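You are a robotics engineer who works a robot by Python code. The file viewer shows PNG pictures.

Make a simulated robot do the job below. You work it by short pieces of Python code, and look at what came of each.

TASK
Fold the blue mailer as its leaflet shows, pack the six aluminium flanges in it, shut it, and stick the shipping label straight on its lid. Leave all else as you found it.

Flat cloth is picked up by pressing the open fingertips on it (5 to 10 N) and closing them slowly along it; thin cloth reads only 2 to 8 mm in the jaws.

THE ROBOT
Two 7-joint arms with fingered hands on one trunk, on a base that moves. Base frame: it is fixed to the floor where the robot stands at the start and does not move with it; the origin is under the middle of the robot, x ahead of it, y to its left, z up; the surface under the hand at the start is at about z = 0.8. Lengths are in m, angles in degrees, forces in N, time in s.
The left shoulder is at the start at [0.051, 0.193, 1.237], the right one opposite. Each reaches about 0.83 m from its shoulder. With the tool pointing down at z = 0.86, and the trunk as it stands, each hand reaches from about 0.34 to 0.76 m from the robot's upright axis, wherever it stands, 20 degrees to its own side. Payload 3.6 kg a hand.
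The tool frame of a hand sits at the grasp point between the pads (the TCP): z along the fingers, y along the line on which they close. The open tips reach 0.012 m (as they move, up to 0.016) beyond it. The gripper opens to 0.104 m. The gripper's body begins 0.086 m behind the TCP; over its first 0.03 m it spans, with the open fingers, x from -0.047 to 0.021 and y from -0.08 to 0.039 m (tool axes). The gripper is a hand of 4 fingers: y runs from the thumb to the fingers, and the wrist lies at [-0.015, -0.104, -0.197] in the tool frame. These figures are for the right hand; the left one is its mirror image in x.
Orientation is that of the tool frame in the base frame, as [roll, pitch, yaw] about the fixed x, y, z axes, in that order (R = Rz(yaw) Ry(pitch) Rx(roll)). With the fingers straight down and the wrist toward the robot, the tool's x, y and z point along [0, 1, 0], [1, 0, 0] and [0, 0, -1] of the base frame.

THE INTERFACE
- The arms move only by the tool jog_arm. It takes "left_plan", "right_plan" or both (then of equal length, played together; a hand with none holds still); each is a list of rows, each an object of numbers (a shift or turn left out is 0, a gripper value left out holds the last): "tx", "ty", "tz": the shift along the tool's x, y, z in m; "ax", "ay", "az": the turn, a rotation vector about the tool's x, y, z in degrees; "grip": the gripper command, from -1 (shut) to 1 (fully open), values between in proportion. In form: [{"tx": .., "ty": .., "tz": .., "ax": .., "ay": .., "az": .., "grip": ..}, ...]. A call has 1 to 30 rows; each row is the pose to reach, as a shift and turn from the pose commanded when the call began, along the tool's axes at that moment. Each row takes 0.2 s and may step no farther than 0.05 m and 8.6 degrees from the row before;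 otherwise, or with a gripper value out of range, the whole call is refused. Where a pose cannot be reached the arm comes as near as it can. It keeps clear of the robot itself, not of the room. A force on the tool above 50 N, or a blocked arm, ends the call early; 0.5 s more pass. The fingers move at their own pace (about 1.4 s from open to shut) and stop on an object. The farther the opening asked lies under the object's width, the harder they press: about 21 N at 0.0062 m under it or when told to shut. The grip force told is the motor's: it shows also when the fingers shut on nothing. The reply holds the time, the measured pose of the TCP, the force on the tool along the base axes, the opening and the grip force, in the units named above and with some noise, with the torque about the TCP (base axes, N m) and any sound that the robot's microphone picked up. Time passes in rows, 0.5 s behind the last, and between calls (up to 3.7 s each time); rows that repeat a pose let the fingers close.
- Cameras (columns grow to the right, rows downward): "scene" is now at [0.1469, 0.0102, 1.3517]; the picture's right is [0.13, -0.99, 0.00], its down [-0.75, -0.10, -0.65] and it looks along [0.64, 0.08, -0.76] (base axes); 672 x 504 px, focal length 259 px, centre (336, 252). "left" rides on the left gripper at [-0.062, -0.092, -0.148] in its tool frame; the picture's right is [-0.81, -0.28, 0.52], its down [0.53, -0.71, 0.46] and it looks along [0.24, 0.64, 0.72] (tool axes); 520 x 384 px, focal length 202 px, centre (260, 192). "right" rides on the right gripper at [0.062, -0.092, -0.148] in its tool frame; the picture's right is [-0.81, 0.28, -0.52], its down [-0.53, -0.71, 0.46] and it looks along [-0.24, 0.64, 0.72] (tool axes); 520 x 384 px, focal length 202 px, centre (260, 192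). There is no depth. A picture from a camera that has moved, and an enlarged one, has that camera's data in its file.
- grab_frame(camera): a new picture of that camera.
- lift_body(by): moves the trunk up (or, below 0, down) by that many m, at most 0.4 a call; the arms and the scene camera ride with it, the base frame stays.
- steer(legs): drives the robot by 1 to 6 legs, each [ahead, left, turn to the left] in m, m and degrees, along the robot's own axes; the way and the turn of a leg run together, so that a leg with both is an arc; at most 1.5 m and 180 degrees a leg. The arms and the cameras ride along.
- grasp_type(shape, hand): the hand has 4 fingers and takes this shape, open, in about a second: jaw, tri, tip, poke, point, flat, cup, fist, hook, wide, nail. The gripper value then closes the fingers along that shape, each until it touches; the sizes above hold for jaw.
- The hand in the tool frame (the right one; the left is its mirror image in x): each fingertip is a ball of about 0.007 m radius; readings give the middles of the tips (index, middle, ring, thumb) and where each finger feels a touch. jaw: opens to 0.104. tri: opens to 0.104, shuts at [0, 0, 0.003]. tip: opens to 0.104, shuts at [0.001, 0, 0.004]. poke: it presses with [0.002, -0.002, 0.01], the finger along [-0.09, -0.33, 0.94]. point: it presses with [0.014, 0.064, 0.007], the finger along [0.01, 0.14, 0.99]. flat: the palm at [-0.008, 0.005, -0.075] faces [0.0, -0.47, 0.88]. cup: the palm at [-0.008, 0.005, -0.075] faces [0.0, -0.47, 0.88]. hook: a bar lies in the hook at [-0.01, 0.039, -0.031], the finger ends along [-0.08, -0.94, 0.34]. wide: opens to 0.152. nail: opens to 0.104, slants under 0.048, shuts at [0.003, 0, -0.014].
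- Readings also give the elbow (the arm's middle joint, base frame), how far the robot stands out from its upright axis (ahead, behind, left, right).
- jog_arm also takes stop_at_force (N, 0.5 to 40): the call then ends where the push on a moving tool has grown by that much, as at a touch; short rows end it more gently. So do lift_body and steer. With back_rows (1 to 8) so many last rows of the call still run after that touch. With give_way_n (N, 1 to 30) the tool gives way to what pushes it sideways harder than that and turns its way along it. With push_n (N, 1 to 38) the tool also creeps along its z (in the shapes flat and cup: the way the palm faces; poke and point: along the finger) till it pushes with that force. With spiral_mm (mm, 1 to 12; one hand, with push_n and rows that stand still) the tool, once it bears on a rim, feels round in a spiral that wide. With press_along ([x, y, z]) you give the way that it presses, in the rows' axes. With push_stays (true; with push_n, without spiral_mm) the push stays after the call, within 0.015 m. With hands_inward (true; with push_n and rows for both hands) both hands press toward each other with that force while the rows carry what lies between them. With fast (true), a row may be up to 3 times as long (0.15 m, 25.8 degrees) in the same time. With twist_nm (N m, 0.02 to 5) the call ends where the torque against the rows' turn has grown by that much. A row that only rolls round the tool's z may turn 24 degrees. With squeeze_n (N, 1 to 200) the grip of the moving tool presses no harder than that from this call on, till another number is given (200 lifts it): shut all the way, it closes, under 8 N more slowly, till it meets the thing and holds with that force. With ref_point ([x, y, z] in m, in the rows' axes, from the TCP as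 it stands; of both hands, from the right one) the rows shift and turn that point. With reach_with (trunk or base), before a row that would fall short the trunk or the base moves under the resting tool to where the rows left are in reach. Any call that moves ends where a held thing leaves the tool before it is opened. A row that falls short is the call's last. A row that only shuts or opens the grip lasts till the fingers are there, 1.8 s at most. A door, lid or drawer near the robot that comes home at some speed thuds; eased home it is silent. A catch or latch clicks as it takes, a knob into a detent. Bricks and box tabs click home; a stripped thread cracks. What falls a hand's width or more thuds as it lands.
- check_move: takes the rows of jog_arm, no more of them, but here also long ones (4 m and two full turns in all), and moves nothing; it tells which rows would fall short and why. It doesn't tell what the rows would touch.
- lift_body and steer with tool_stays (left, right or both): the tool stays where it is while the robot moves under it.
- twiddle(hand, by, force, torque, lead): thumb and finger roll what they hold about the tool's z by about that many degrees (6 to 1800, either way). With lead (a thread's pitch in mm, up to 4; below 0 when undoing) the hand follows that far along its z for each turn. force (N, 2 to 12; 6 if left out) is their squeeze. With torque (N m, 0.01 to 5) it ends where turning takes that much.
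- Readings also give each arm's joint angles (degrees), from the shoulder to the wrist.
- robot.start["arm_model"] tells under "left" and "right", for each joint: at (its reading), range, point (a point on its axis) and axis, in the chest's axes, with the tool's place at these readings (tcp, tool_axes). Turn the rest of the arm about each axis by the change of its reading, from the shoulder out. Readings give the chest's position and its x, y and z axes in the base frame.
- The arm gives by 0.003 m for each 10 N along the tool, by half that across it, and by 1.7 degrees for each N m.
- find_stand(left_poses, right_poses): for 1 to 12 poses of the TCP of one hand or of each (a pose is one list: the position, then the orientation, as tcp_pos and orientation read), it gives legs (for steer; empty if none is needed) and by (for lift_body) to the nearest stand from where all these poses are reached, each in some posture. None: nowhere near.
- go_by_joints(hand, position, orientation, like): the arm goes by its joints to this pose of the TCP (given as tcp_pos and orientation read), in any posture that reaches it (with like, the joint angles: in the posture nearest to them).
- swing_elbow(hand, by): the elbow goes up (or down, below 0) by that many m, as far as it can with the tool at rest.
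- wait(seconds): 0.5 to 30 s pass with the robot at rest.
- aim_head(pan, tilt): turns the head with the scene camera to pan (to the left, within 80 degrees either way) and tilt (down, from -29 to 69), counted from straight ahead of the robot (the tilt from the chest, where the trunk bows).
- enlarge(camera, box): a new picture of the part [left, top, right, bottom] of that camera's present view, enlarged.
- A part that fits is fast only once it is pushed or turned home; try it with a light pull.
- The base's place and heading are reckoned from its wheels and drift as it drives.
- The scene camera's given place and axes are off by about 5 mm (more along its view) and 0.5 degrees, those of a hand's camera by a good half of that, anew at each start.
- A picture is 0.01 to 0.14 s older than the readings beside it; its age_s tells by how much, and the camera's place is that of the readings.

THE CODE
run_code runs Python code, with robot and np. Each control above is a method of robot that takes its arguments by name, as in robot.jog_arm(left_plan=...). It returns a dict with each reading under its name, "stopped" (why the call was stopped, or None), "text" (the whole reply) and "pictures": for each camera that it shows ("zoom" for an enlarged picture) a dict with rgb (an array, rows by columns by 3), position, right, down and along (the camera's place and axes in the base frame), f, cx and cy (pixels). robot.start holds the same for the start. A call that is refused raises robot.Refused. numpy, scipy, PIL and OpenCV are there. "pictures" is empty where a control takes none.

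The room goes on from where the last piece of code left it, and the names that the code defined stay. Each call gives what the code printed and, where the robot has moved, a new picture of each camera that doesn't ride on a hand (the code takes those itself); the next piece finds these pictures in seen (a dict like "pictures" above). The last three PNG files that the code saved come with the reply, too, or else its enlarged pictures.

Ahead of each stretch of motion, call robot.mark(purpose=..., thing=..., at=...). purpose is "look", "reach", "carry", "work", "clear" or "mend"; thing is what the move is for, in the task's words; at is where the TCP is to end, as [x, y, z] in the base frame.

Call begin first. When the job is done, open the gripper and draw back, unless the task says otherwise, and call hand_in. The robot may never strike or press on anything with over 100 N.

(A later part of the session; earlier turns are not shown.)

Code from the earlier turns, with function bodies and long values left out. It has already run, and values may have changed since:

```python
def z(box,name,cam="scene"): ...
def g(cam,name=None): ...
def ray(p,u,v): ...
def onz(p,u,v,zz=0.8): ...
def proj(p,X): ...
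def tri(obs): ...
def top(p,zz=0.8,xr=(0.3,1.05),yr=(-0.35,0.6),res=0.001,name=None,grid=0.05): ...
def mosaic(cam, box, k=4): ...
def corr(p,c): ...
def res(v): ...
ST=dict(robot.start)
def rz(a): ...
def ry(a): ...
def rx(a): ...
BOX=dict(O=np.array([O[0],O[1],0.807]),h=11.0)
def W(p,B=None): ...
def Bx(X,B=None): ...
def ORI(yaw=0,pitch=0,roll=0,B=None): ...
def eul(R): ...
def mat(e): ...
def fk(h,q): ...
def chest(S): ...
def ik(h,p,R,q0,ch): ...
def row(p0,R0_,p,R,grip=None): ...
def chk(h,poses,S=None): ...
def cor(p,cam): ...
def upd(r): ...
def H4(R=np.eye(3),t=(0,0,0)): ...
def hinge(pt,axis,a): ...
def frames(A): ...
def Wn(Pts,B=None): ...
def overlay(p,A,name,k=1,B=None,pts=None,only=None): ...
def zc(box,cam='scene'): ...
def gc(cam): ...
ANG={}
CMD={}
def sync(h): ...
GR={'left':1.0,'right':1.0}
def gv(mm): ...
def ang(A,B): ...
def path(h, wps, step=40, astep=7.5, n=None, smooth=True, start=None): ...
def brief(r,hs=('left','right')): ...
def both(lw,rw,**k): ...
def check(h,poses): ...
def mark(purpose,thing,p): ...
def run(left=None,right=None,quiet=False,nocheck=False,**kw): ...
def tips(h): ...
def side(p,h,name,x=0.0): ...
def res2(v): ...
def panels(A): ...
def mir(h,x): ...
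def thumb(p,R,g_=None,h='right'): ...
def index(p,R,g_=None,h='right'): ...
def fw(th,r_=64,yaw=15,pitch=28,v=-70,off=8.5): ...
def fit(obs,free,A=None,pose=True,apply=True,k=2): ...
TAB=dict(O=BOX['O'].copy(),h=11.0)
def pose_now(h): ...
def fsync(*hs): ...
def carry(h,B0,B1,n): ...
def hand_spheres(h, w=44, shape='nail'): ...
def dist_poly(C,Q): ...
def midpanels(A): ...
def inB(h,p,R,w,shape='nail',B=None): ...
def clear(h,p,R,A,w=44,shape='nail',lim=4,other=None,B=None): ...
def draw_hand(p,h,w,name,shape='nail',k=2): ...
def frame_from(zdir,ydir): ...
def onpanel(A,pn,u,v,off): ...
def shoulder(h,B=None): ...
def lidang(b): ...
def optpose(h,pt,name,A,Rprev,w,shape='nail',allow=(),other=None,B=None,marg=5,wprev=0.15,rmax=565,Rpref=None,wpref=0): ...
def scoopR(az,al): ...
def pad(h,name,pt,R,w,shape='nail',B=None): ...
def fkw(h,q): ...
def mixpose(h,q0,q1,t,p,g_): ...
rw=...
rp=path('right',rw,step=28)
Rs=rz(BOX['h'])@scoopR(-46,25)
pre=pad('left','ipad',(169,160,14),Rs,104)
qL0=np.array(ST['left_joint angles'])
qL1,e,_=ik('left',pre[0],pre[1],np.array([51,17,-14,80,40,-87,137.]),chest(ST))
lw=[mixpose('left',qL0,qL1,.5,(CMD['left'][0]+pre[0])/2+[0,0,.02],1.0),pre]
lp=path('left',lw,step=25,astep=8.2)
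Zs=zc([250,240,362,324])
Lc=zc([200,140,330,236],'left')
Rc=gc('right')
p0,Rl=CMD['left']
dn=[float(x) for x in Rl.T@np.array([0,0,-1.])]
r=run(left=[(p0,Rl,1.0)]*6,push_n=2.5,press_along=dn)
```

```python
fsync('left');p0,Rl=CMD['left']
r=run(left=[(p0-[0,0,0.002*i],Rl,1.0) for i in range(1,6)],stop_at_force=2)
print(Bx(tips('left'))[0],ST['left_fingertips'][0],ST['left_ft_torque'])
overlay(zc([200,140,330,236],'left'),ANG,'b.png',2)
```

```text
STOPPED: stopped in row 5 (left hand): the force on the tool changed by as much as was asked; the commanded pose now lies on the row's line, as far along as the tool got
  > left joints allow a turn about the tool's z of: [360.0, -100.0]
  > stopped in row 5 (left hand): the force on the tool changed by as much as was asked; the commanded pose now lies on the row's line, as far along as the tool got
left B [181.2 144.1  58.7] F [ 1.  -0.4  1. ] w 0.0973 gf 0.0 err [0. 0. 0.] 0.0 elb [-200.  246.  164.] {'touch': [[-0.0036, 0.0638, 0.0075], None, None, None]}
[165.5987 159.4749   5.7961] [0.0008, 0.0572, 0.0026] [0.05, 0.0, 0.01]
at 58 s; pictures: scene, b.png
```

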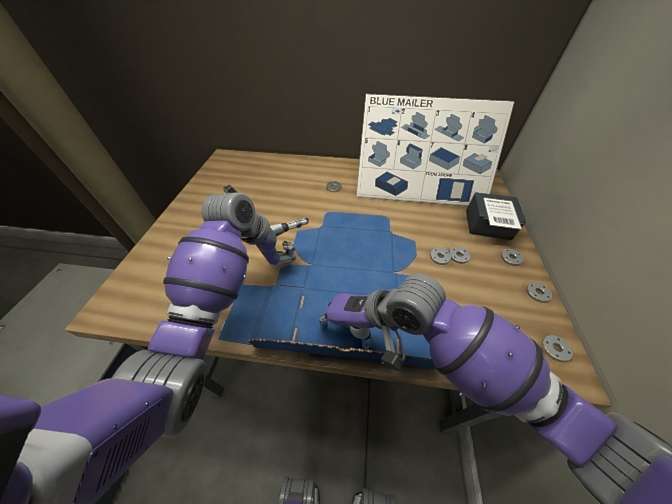

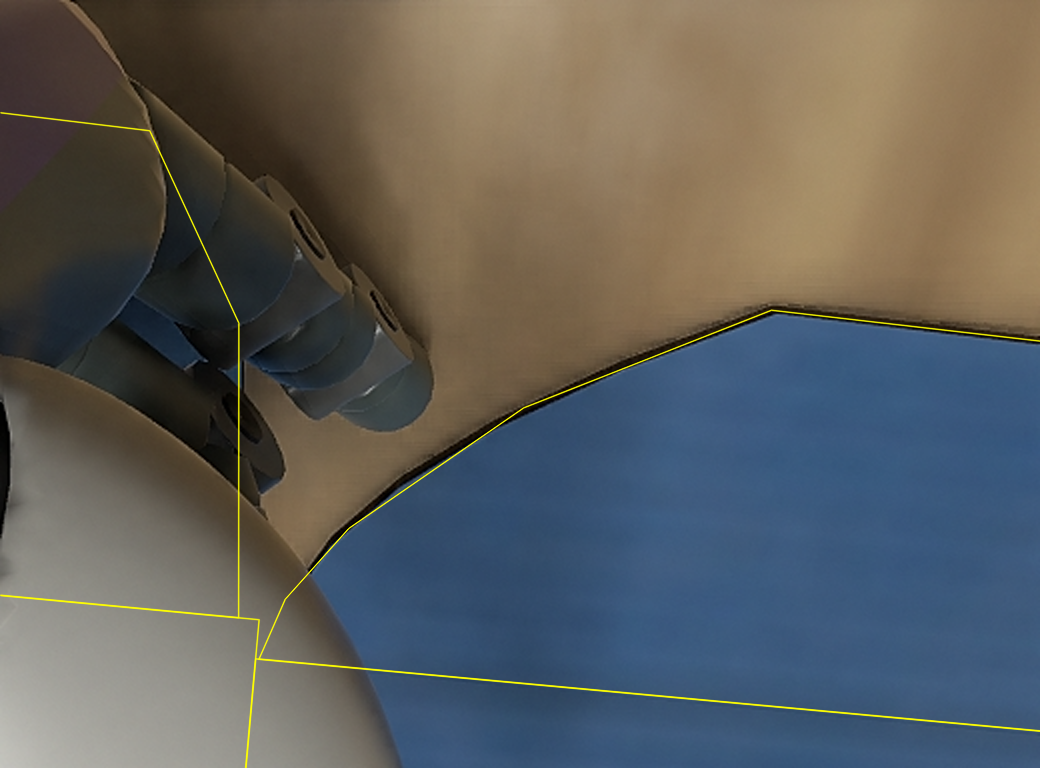

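```python
p0,Rl=CMD['left'];d=rz(BOX['h']-46)@np.array([1,0,0.])
r=run(left=[(p0+d*0.004*i-[0,0,0.001],Rl,1.0) for i in range(1,8)],stop_at_force=6)
print(Bx(tips('left'))[0],ST['left_fingertips'][0],ST['left_ft_torque'])
overlay(zc([200,140,330,236],'left'),ANG,'b.png',2);overlay(zc([250,220,362,304]),ANG,'a.png',2)
```

```text
STOPPED: stopped in row 6 (left hand): the force on the tool changed by as much as was asked; the commanded pose now lies on the row's line, as far along as the tool got
  > left joints allow a turn about the tool's z of: [360.0, -100.0]
  > stopped in row 6 (left hand): the force on the tool changed by as much as was asked; the commanded pose now lies on the row's line, as far along as the tool got
left B [194.2 133.9  57.8] F [-0.4  0.3  0.4] w 0.0915 gf 0.1 err [0. 0. 0.] 0.0 elb [-190.  250.  170.] {}
[181.9011 147.6284   8.8408] [-0.0004, 0.0521, 0.0045] [-0.02, 0.05, 0.01]
at 63 s; pictures: scene, b.png, a.png
```

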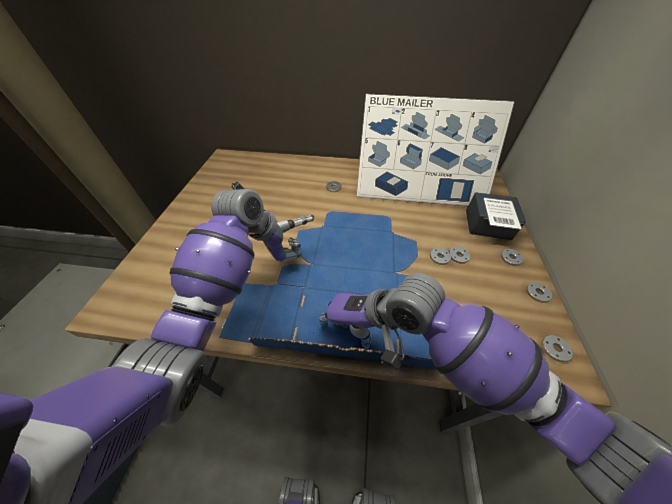

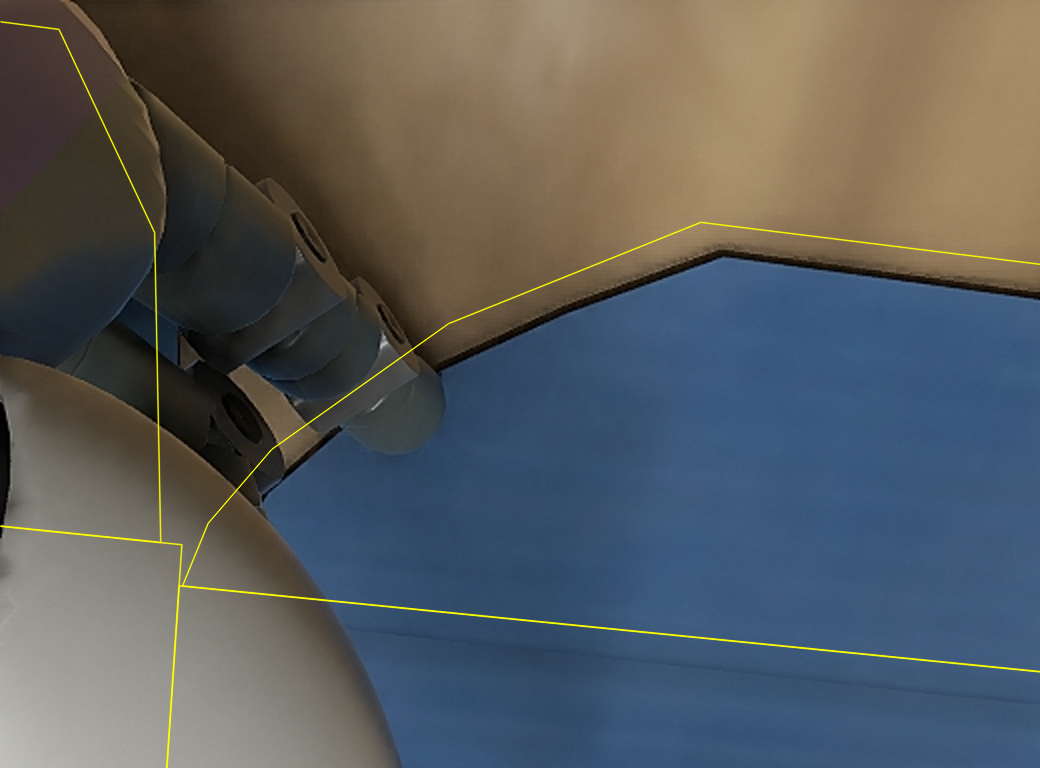

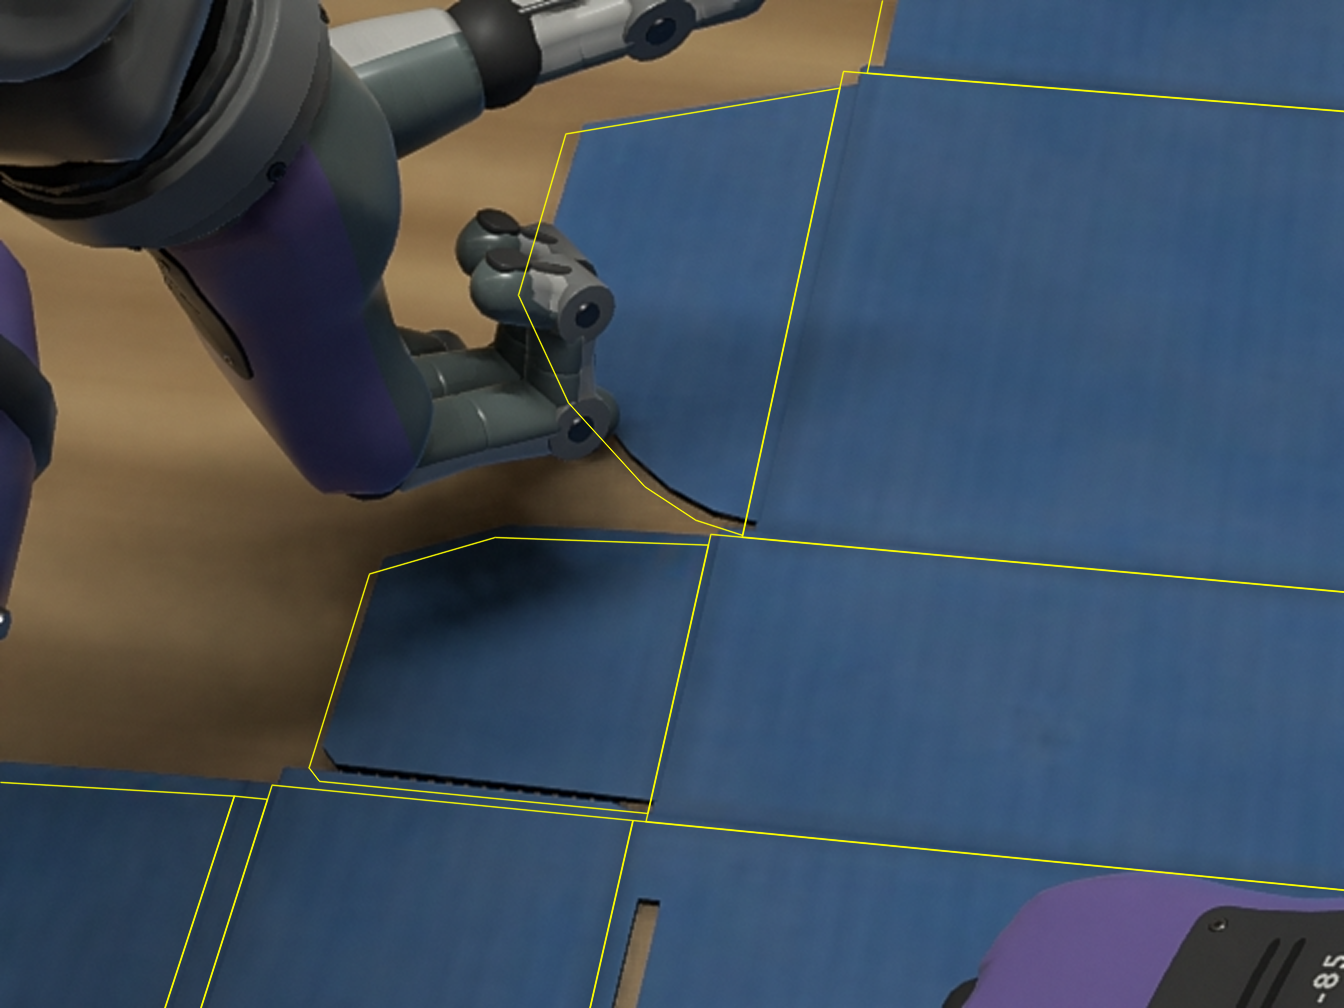

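```python
Zs=zc([200,200,500,425])
BOX['h']-=1.1;BOX['O']=W((0.8,-0.6,0))
overlay(Zs,ANG,'b.png',2,pts=[W((-124,v_,-2),TAB) for v_ in range(-300,301,50)])
Rc=gc('right');overlay(Rc,ANG,'c.png',2,pts=[W((-124,v_,-2),TAB) for v_ in range(-50,501,50)])
```

```text
at 66 s; pictures: b.png, c.png
```

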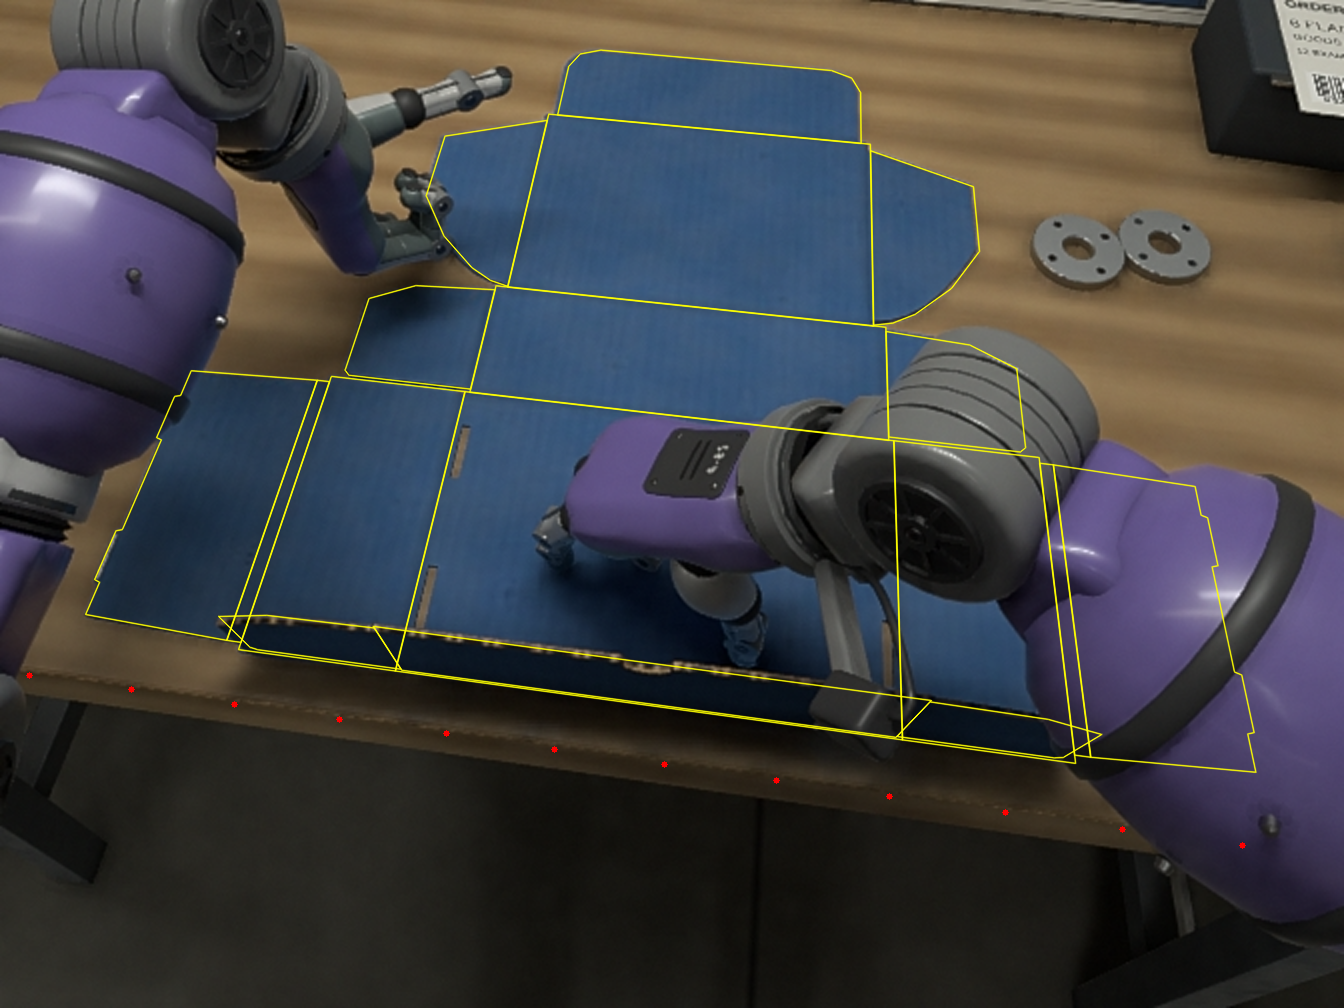

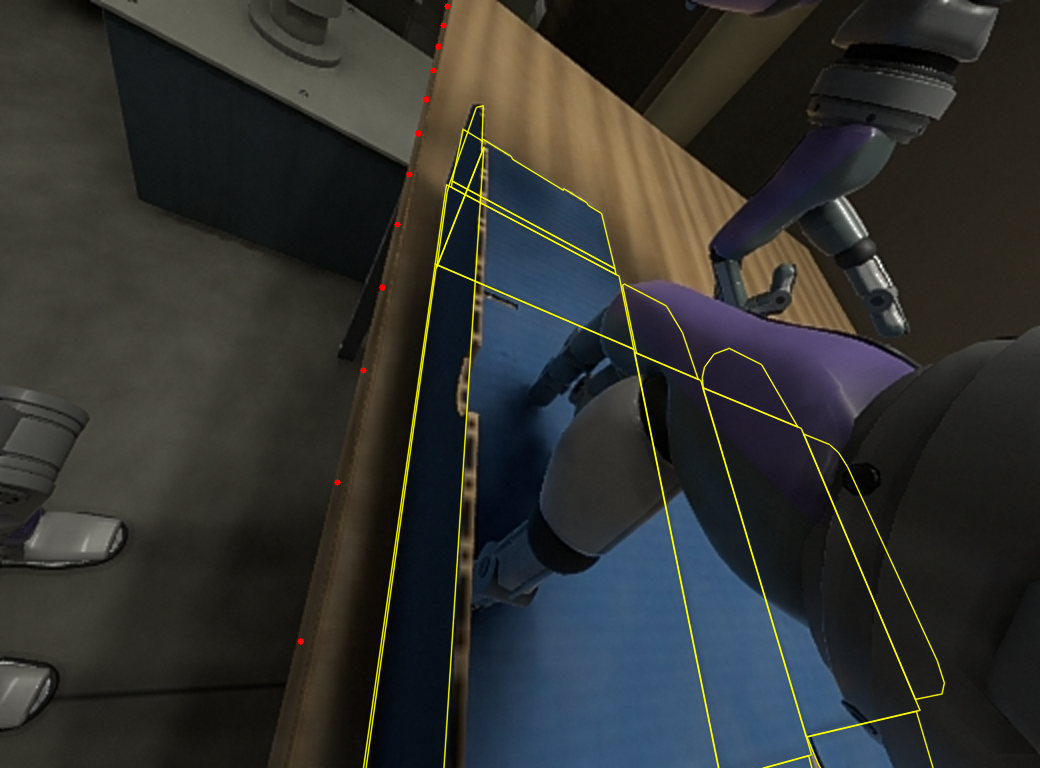

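```python
fsync('left');a,b_=pose_now('right');CMD['right']=[a-np.array([0,0,0.0095]),b_]
B1=dict(O=W((-74,12,0),TAB),h=11.0)
Rr_=ORI(90,0,12)
def rpad(u,z_,B): return (W((u+0.8,0,z_),B),ORI(90,0,12,B=B),GR['right'])
rw=[(W((-33,5,17)),ORI(72),GR['right']),rpad(-52,16,BOX),rpad(-68,14,BOX)]
rp=path('right',rw,step=12)
rp+=path('right',[rpad(-70.5,14,B1)],step=8,start=rp[-1])
Rl=CMD['left'][1]
l1=pad('left','ipad',(164,163,11),Rl,91)[:2]+(1.0,);l2=pad('left','ipad',(164,163,10),Rl,91,B=B1)[:2]+(1.0,)
lp=path('left',[(CMD['left'][0]+[-0.003,0.002,0.003],Rl,1.0),l1],n=4)
lp+=path('left',[l2],n=len(rp)-6,start=lp[-1])
print(len(lp),len(rp),clear('right',*rp[-1][:2],ANG,84,B=B1))
mark('carry','blue mailer',rp[-1][0])
r=run(left=lp,right=rp)
BOX.update(B1)
Zs=zc([200,200,500,425]);Rc=gc('right')
overlay(Zs,ANG,'b.png',2);overlay(zc([160,110,420,302],'left'),ANG,'a.png',2)
```

```text
11 13 {'ipad/base': 4, 'idist/f': 4, 'tpad/f': 0, 'ipad/f': 0, 'tdist/f': 2, 'imid/f': 4, 'tprox/f': 3}
  > left joints allow a turn about the tool's z of: [360.0, -60.0]
  > right joints allow a turn about the tool's z of: [110.0, -180.0]
left B [127.6 151.9  58. ] F [ 0.5 -0.5  1.5] w 0.0956 gf 0.1 err [ 2.6  3.2 -0.7] 0.2 elb [-253.  260.  149.] {'touch': [[-0.0038, 0.0639, 0.0067], None, None, None]}
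right B [-123.8   -3.2   13.7] F [ 0.7 -0.1 -0.6] w 0.0827 gf 0.1 err [-2.2 -3.4 -0.3] 0.8 elb [-220. -350.  185.] {}
at 72 s; pictures: scene, b.png, a.png
```

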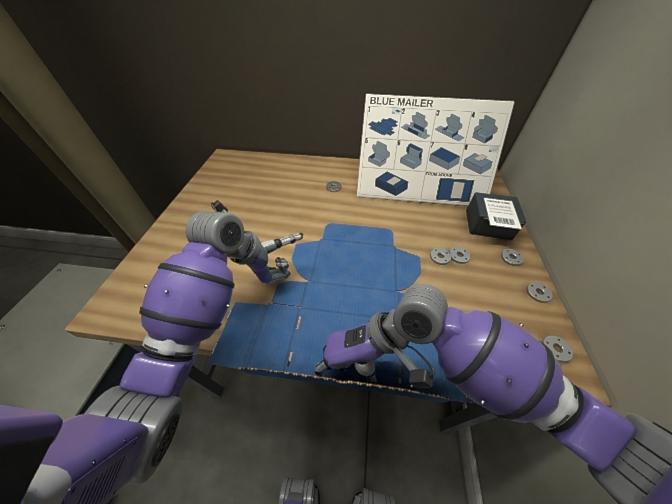

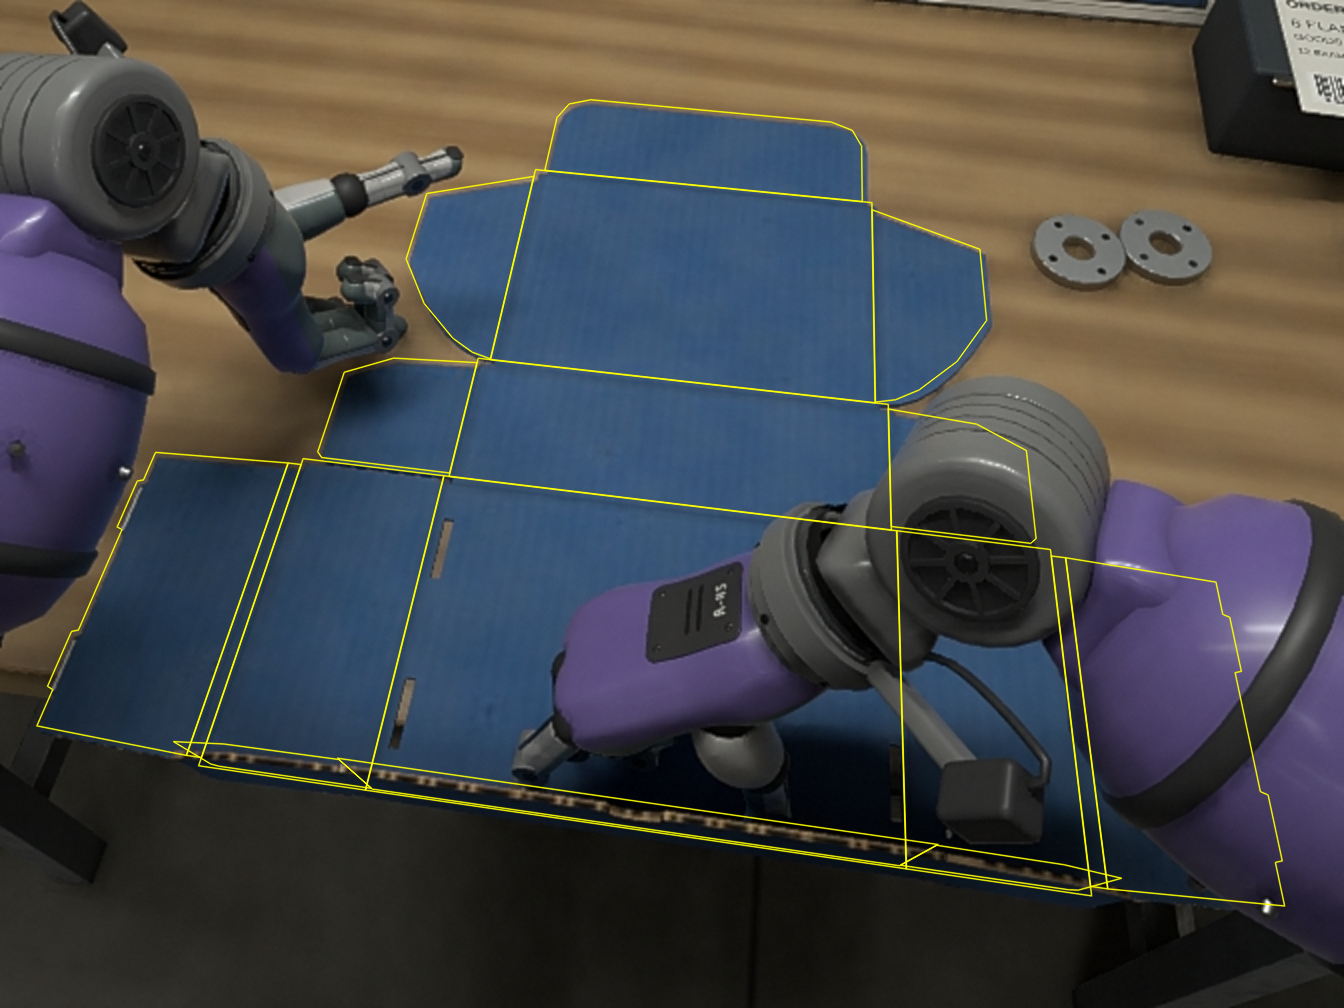

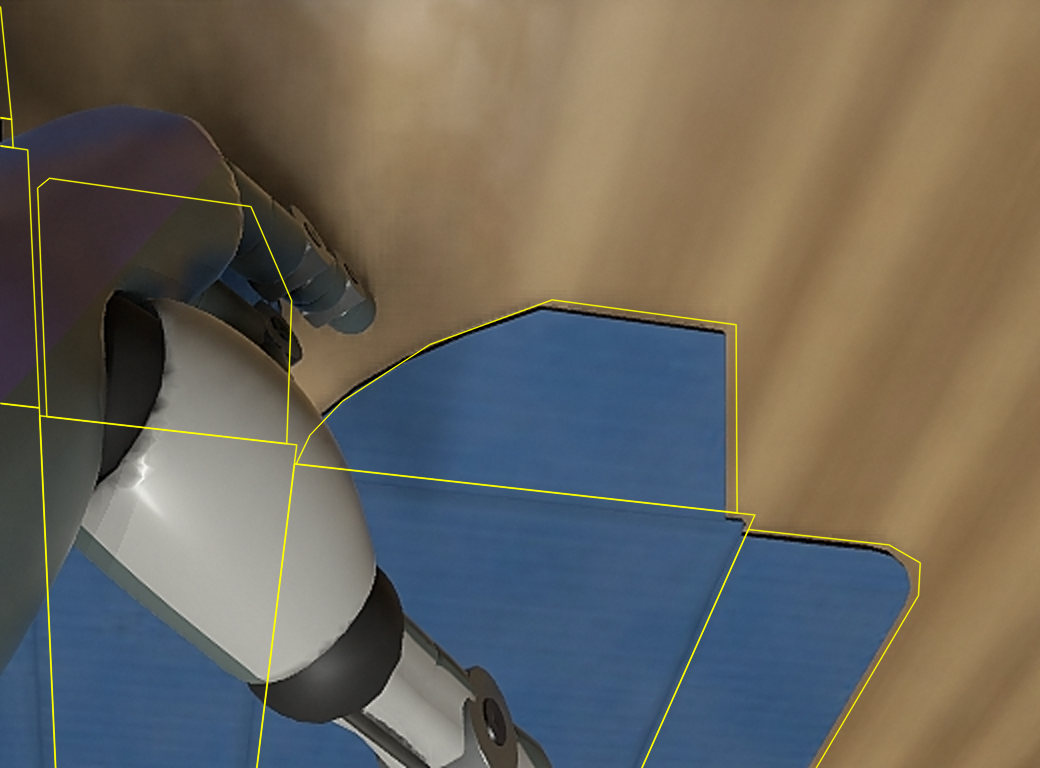

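```python
BOX['O']=W((-2.5,-2,0));ANG['f']=81
fsync('right');p0,Rr_=CMD['right']
mark('work','blue mailer',p0-[0,0,0.01])
r=run(right=[(p0-[0,0,z_]+rz(BOX['h'])@np.array([0.001,0,0]),Rr_,GR['right']) for z_ in(0.004,0.008,0.011,0.011)])
print(Bx(tips('right')))
Zs=zc([200,200,500,425]);Lc=zc([160,110,420,302],'left')
overlay(Zs,ANG,'b.png',2);overlay(Lc,ANG,'a.png',2)
```

```text
> right joints allow a turn about the tool's z of: [120.0, -180.0]
right B [-67.4  -0.3   5.2] F [-0.1 -2.4 12. ] w 0.0828 gf 0.0 err [0.1 0.9 3.6] 0.4 elb [-164. -348.  183.] {'touch': [[-0.0049, 0.0529, 0.0087], None, None, [-0.0052, -0.0563, 0.0097]]}
[[-68.4135  48.1005   0.5106]
 [-48.2423  -3.7732  49.5873]
 [-31.2903  -6.8291  54.2819]
 [-69.3265 -50.9992   2.0602]]
at 74 s; pictures: scene, b.png, a.png
```

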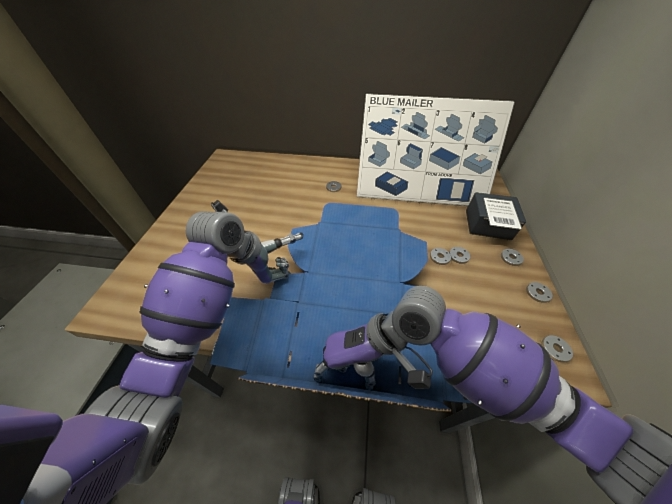

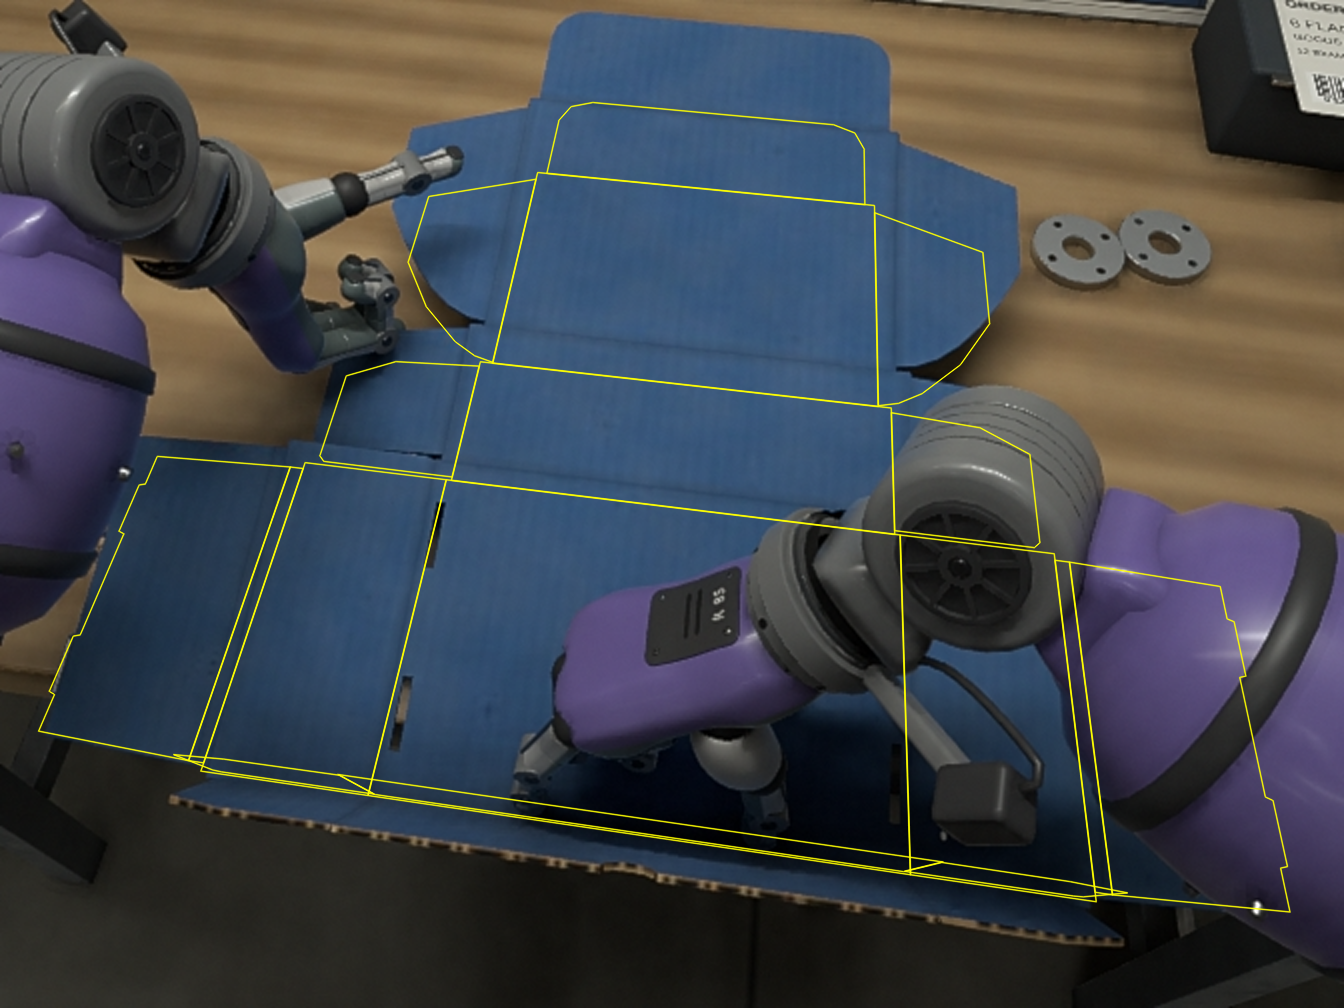

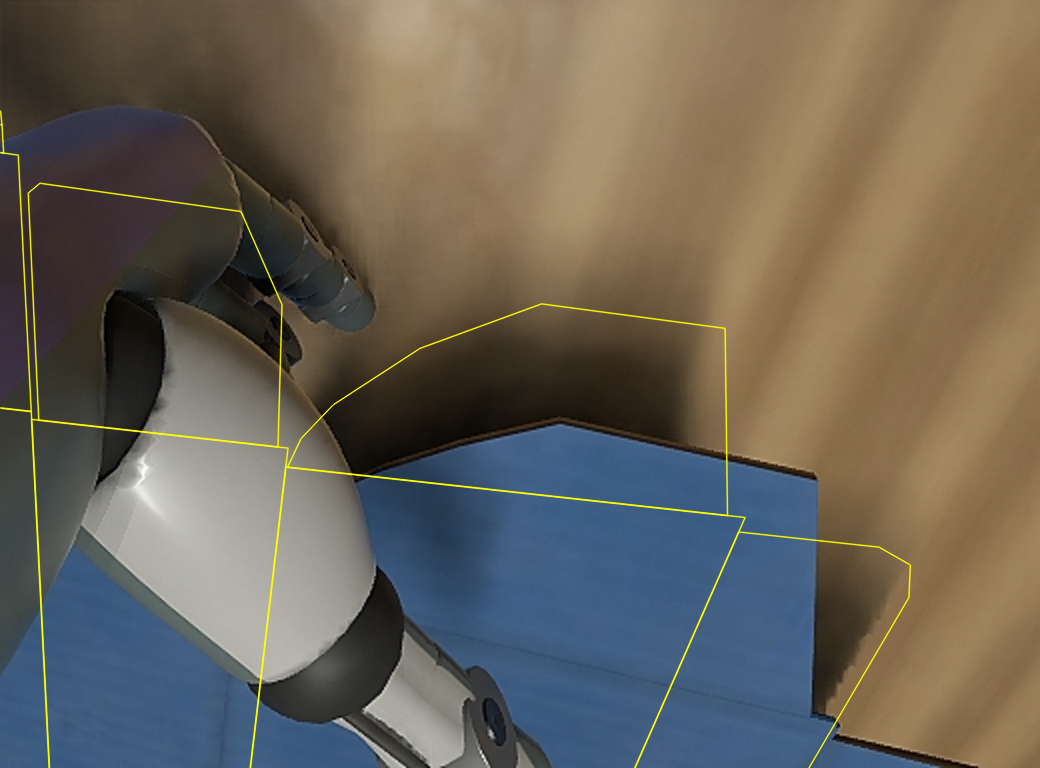

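```python
_frames=frames
def frames(A):
    T=_frames(A)
    if A.get('tilt',0):
        Tt=hinge((-44,0),(0,-1,0),A['tilt']);T={k:Tt@v_ for k,v_ in T.items()}
    return T
B_,A_=fit([(Zs,'l',(151.5,-107),(897,368)),(Zs,'l',(152,107),(484,323)),(Zs,'l',(299,-107),(899,133)),(Zs,'l',(299,107),(531,99)),(Zs,'wL',(269.5,171.5),(412,129)),(Zs,'wR',(269.5,-171.5),(1017,186)),(Zs,'sL',(77,192.5),(291,441)),(Zs,'base',(56,112.8),(436,503)),(Zs,'base',(-56,112.8),(391,748)),(Zs,'base',(77,114),(441,458)),(Zs,'t',(368,81),(578,12)),(Zs,'eBL',(79,183),(297,441)),
(Zs,'f',(-150.5,114),(332,829)),(Lc,'wL',(216,171.5),(560,420)),(Lc,'wL',(269.5,171.5),(817,476)),(Lc,'l',(299,107),(838,722))],['tilt','b','l','t','wL','eBL','f'],A={'f':81,'tilt':12},apply=False)
overlay(Zs,A_,'b.png',2,B=B_);overlay(gc('right'),A_,'c.png',2,B=B_)
fsync('left');print(clear('left',*CMD['left'],A_,104,B=B_),onpanel(A_,'wL',180,148,0),onpanel(A_,'b',151,110,0))
```

```text
shift [-1.3  0.   0. ] h 11.1 {'tilt': np.float64(15.8), 'b': np.float64(-2.5), 'l': np.float64(-3.6), 't': np.float64(0.5), 'wL': np.float64(0.0), 'eBL': np.float64(5.1), 'f': np.float64(83.9)} res mm [-0.8 -0.3 -1.1 -0.6 -1.3 -0.9 -1.9 -0.8 -1.4 -0.4 -1.5 -0.3 -1.6  0.3 -0.1 -0.2 -0.7  1.8  0.2  0.9  6.  -0.4  3.9 -2.3  0.3  0.  -1.3  0.1 -0.8 -0.3 -0.7
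 -0.6]
{'ring/eBL': -9, 'mid/eBL': -4, 'imid/table': 3, 'idist/table': 3, 'ipad/table': 0} [174.5665 149.332   54.4493] [145.7411 110.99    49.4247]
at 76 s; pictures: b.png, c.png
```

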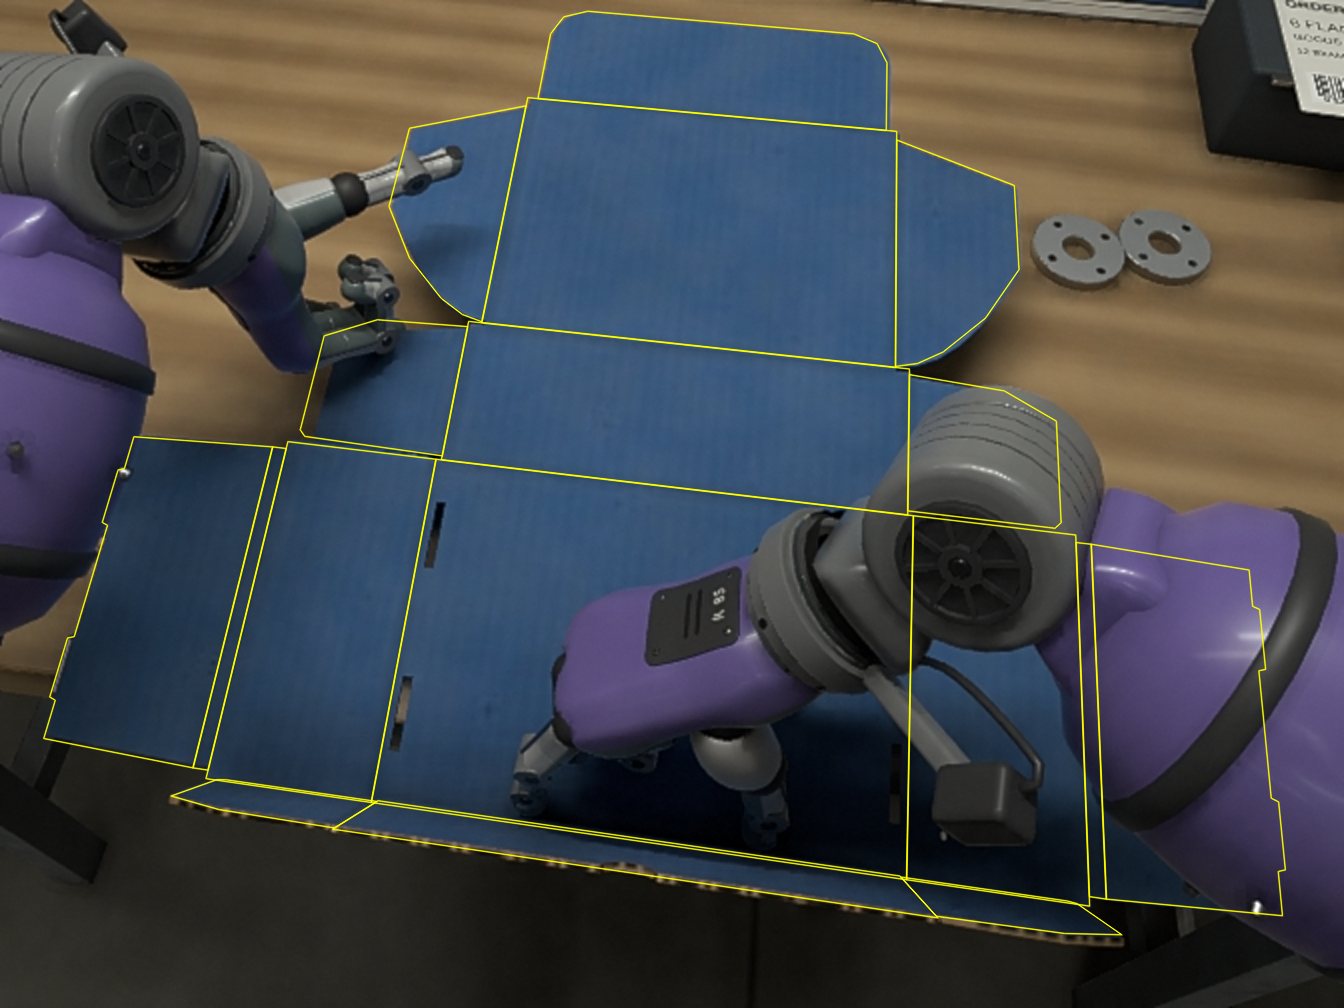

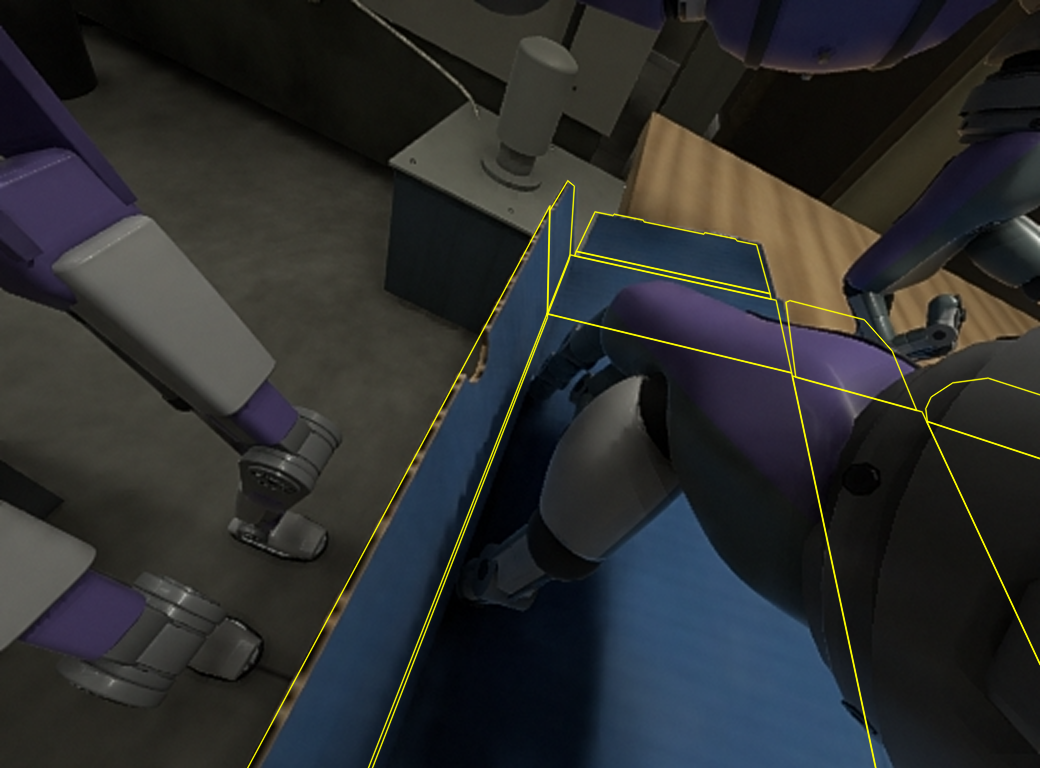

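```python
BOX.update(B_);ANG.update(f=84)
K1=pad('left','ipad',(168,136,9.5),rz(BOX['h'])@scoopR(-60,18),104);K2=pad('left','ipad',(162,106,13),rz(BOX['h'])@scoopR(-72,12),104)
print(clear('left',*K1[:2],dict(A_,tilt=12,eBL=0),104),clear('left',*K2[:2],dict(A_,tilt=8,eBL=0),104),clear('left',*K2[:2],dict(b=14),104))
lp=path('left',[K1,K2],step=11,astep=5)
p0,Rr_=CMD['right']
rp=path('right',[(p0+[0,0,0.0042],Rr_,GR['right'])],n=len(lp))
mark('work','blue mailer back wall',K2[0])
r=run(left=lp,right=rp)
Zs=zc([200,200,500,425]);Lc=zc([160,110,420,302],'left')
overlay(Zs,dict(A_,tilt=8,eBL=0),'b.png',2);overlay(Lc,dict(A_,tilt=8,eBL=0),'a.png',2)
```

```text
{'iprox/eBL': 2, 'mid/eBL': 2} {'ipad/l': 3, 'iprox/eBL': -1, 'imid/eBL': -1, 'imid/wL': -2, 'idist/wL': 2, 'ipad/wL': 3} {'imid/b': 1, 'idist/b': 1, 'ipad/l': -1, 'imid/eBL': 1, 'idist/eBL': 2, 'imid/wL': -6, 'idist/wL': -3, 'ipad/wL': -1}
  > left joints allow a turn about the tool's z of: [80.0, -90.0]
  > right joints allow a turn about the tool's z of: [120.0, -180.0]
left B [166.6  97.   71. ] F [2.6 1.4 0.5] w 0.0905 gf 0.1 err [2.4 1.1 0.1] 0.4 elb [-186.  267.  154.] {'touch': [None, [0.0176, 0.0338, -0.0392], None, None]}
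right B [-68.4  -0.7   5. ] F [-1.8  1.5  3.9] w 0.0845 gf 0.1 err [-2.2  0.5 -0.8] 0.3 elb [-163. -348.  183.] {'touch': [[-0.006, 0.0538, 0.0104], None, None, [-0.006, -0.053, 0.0103]]}
at 79 s; pictures: scene, b.png, a.png
```

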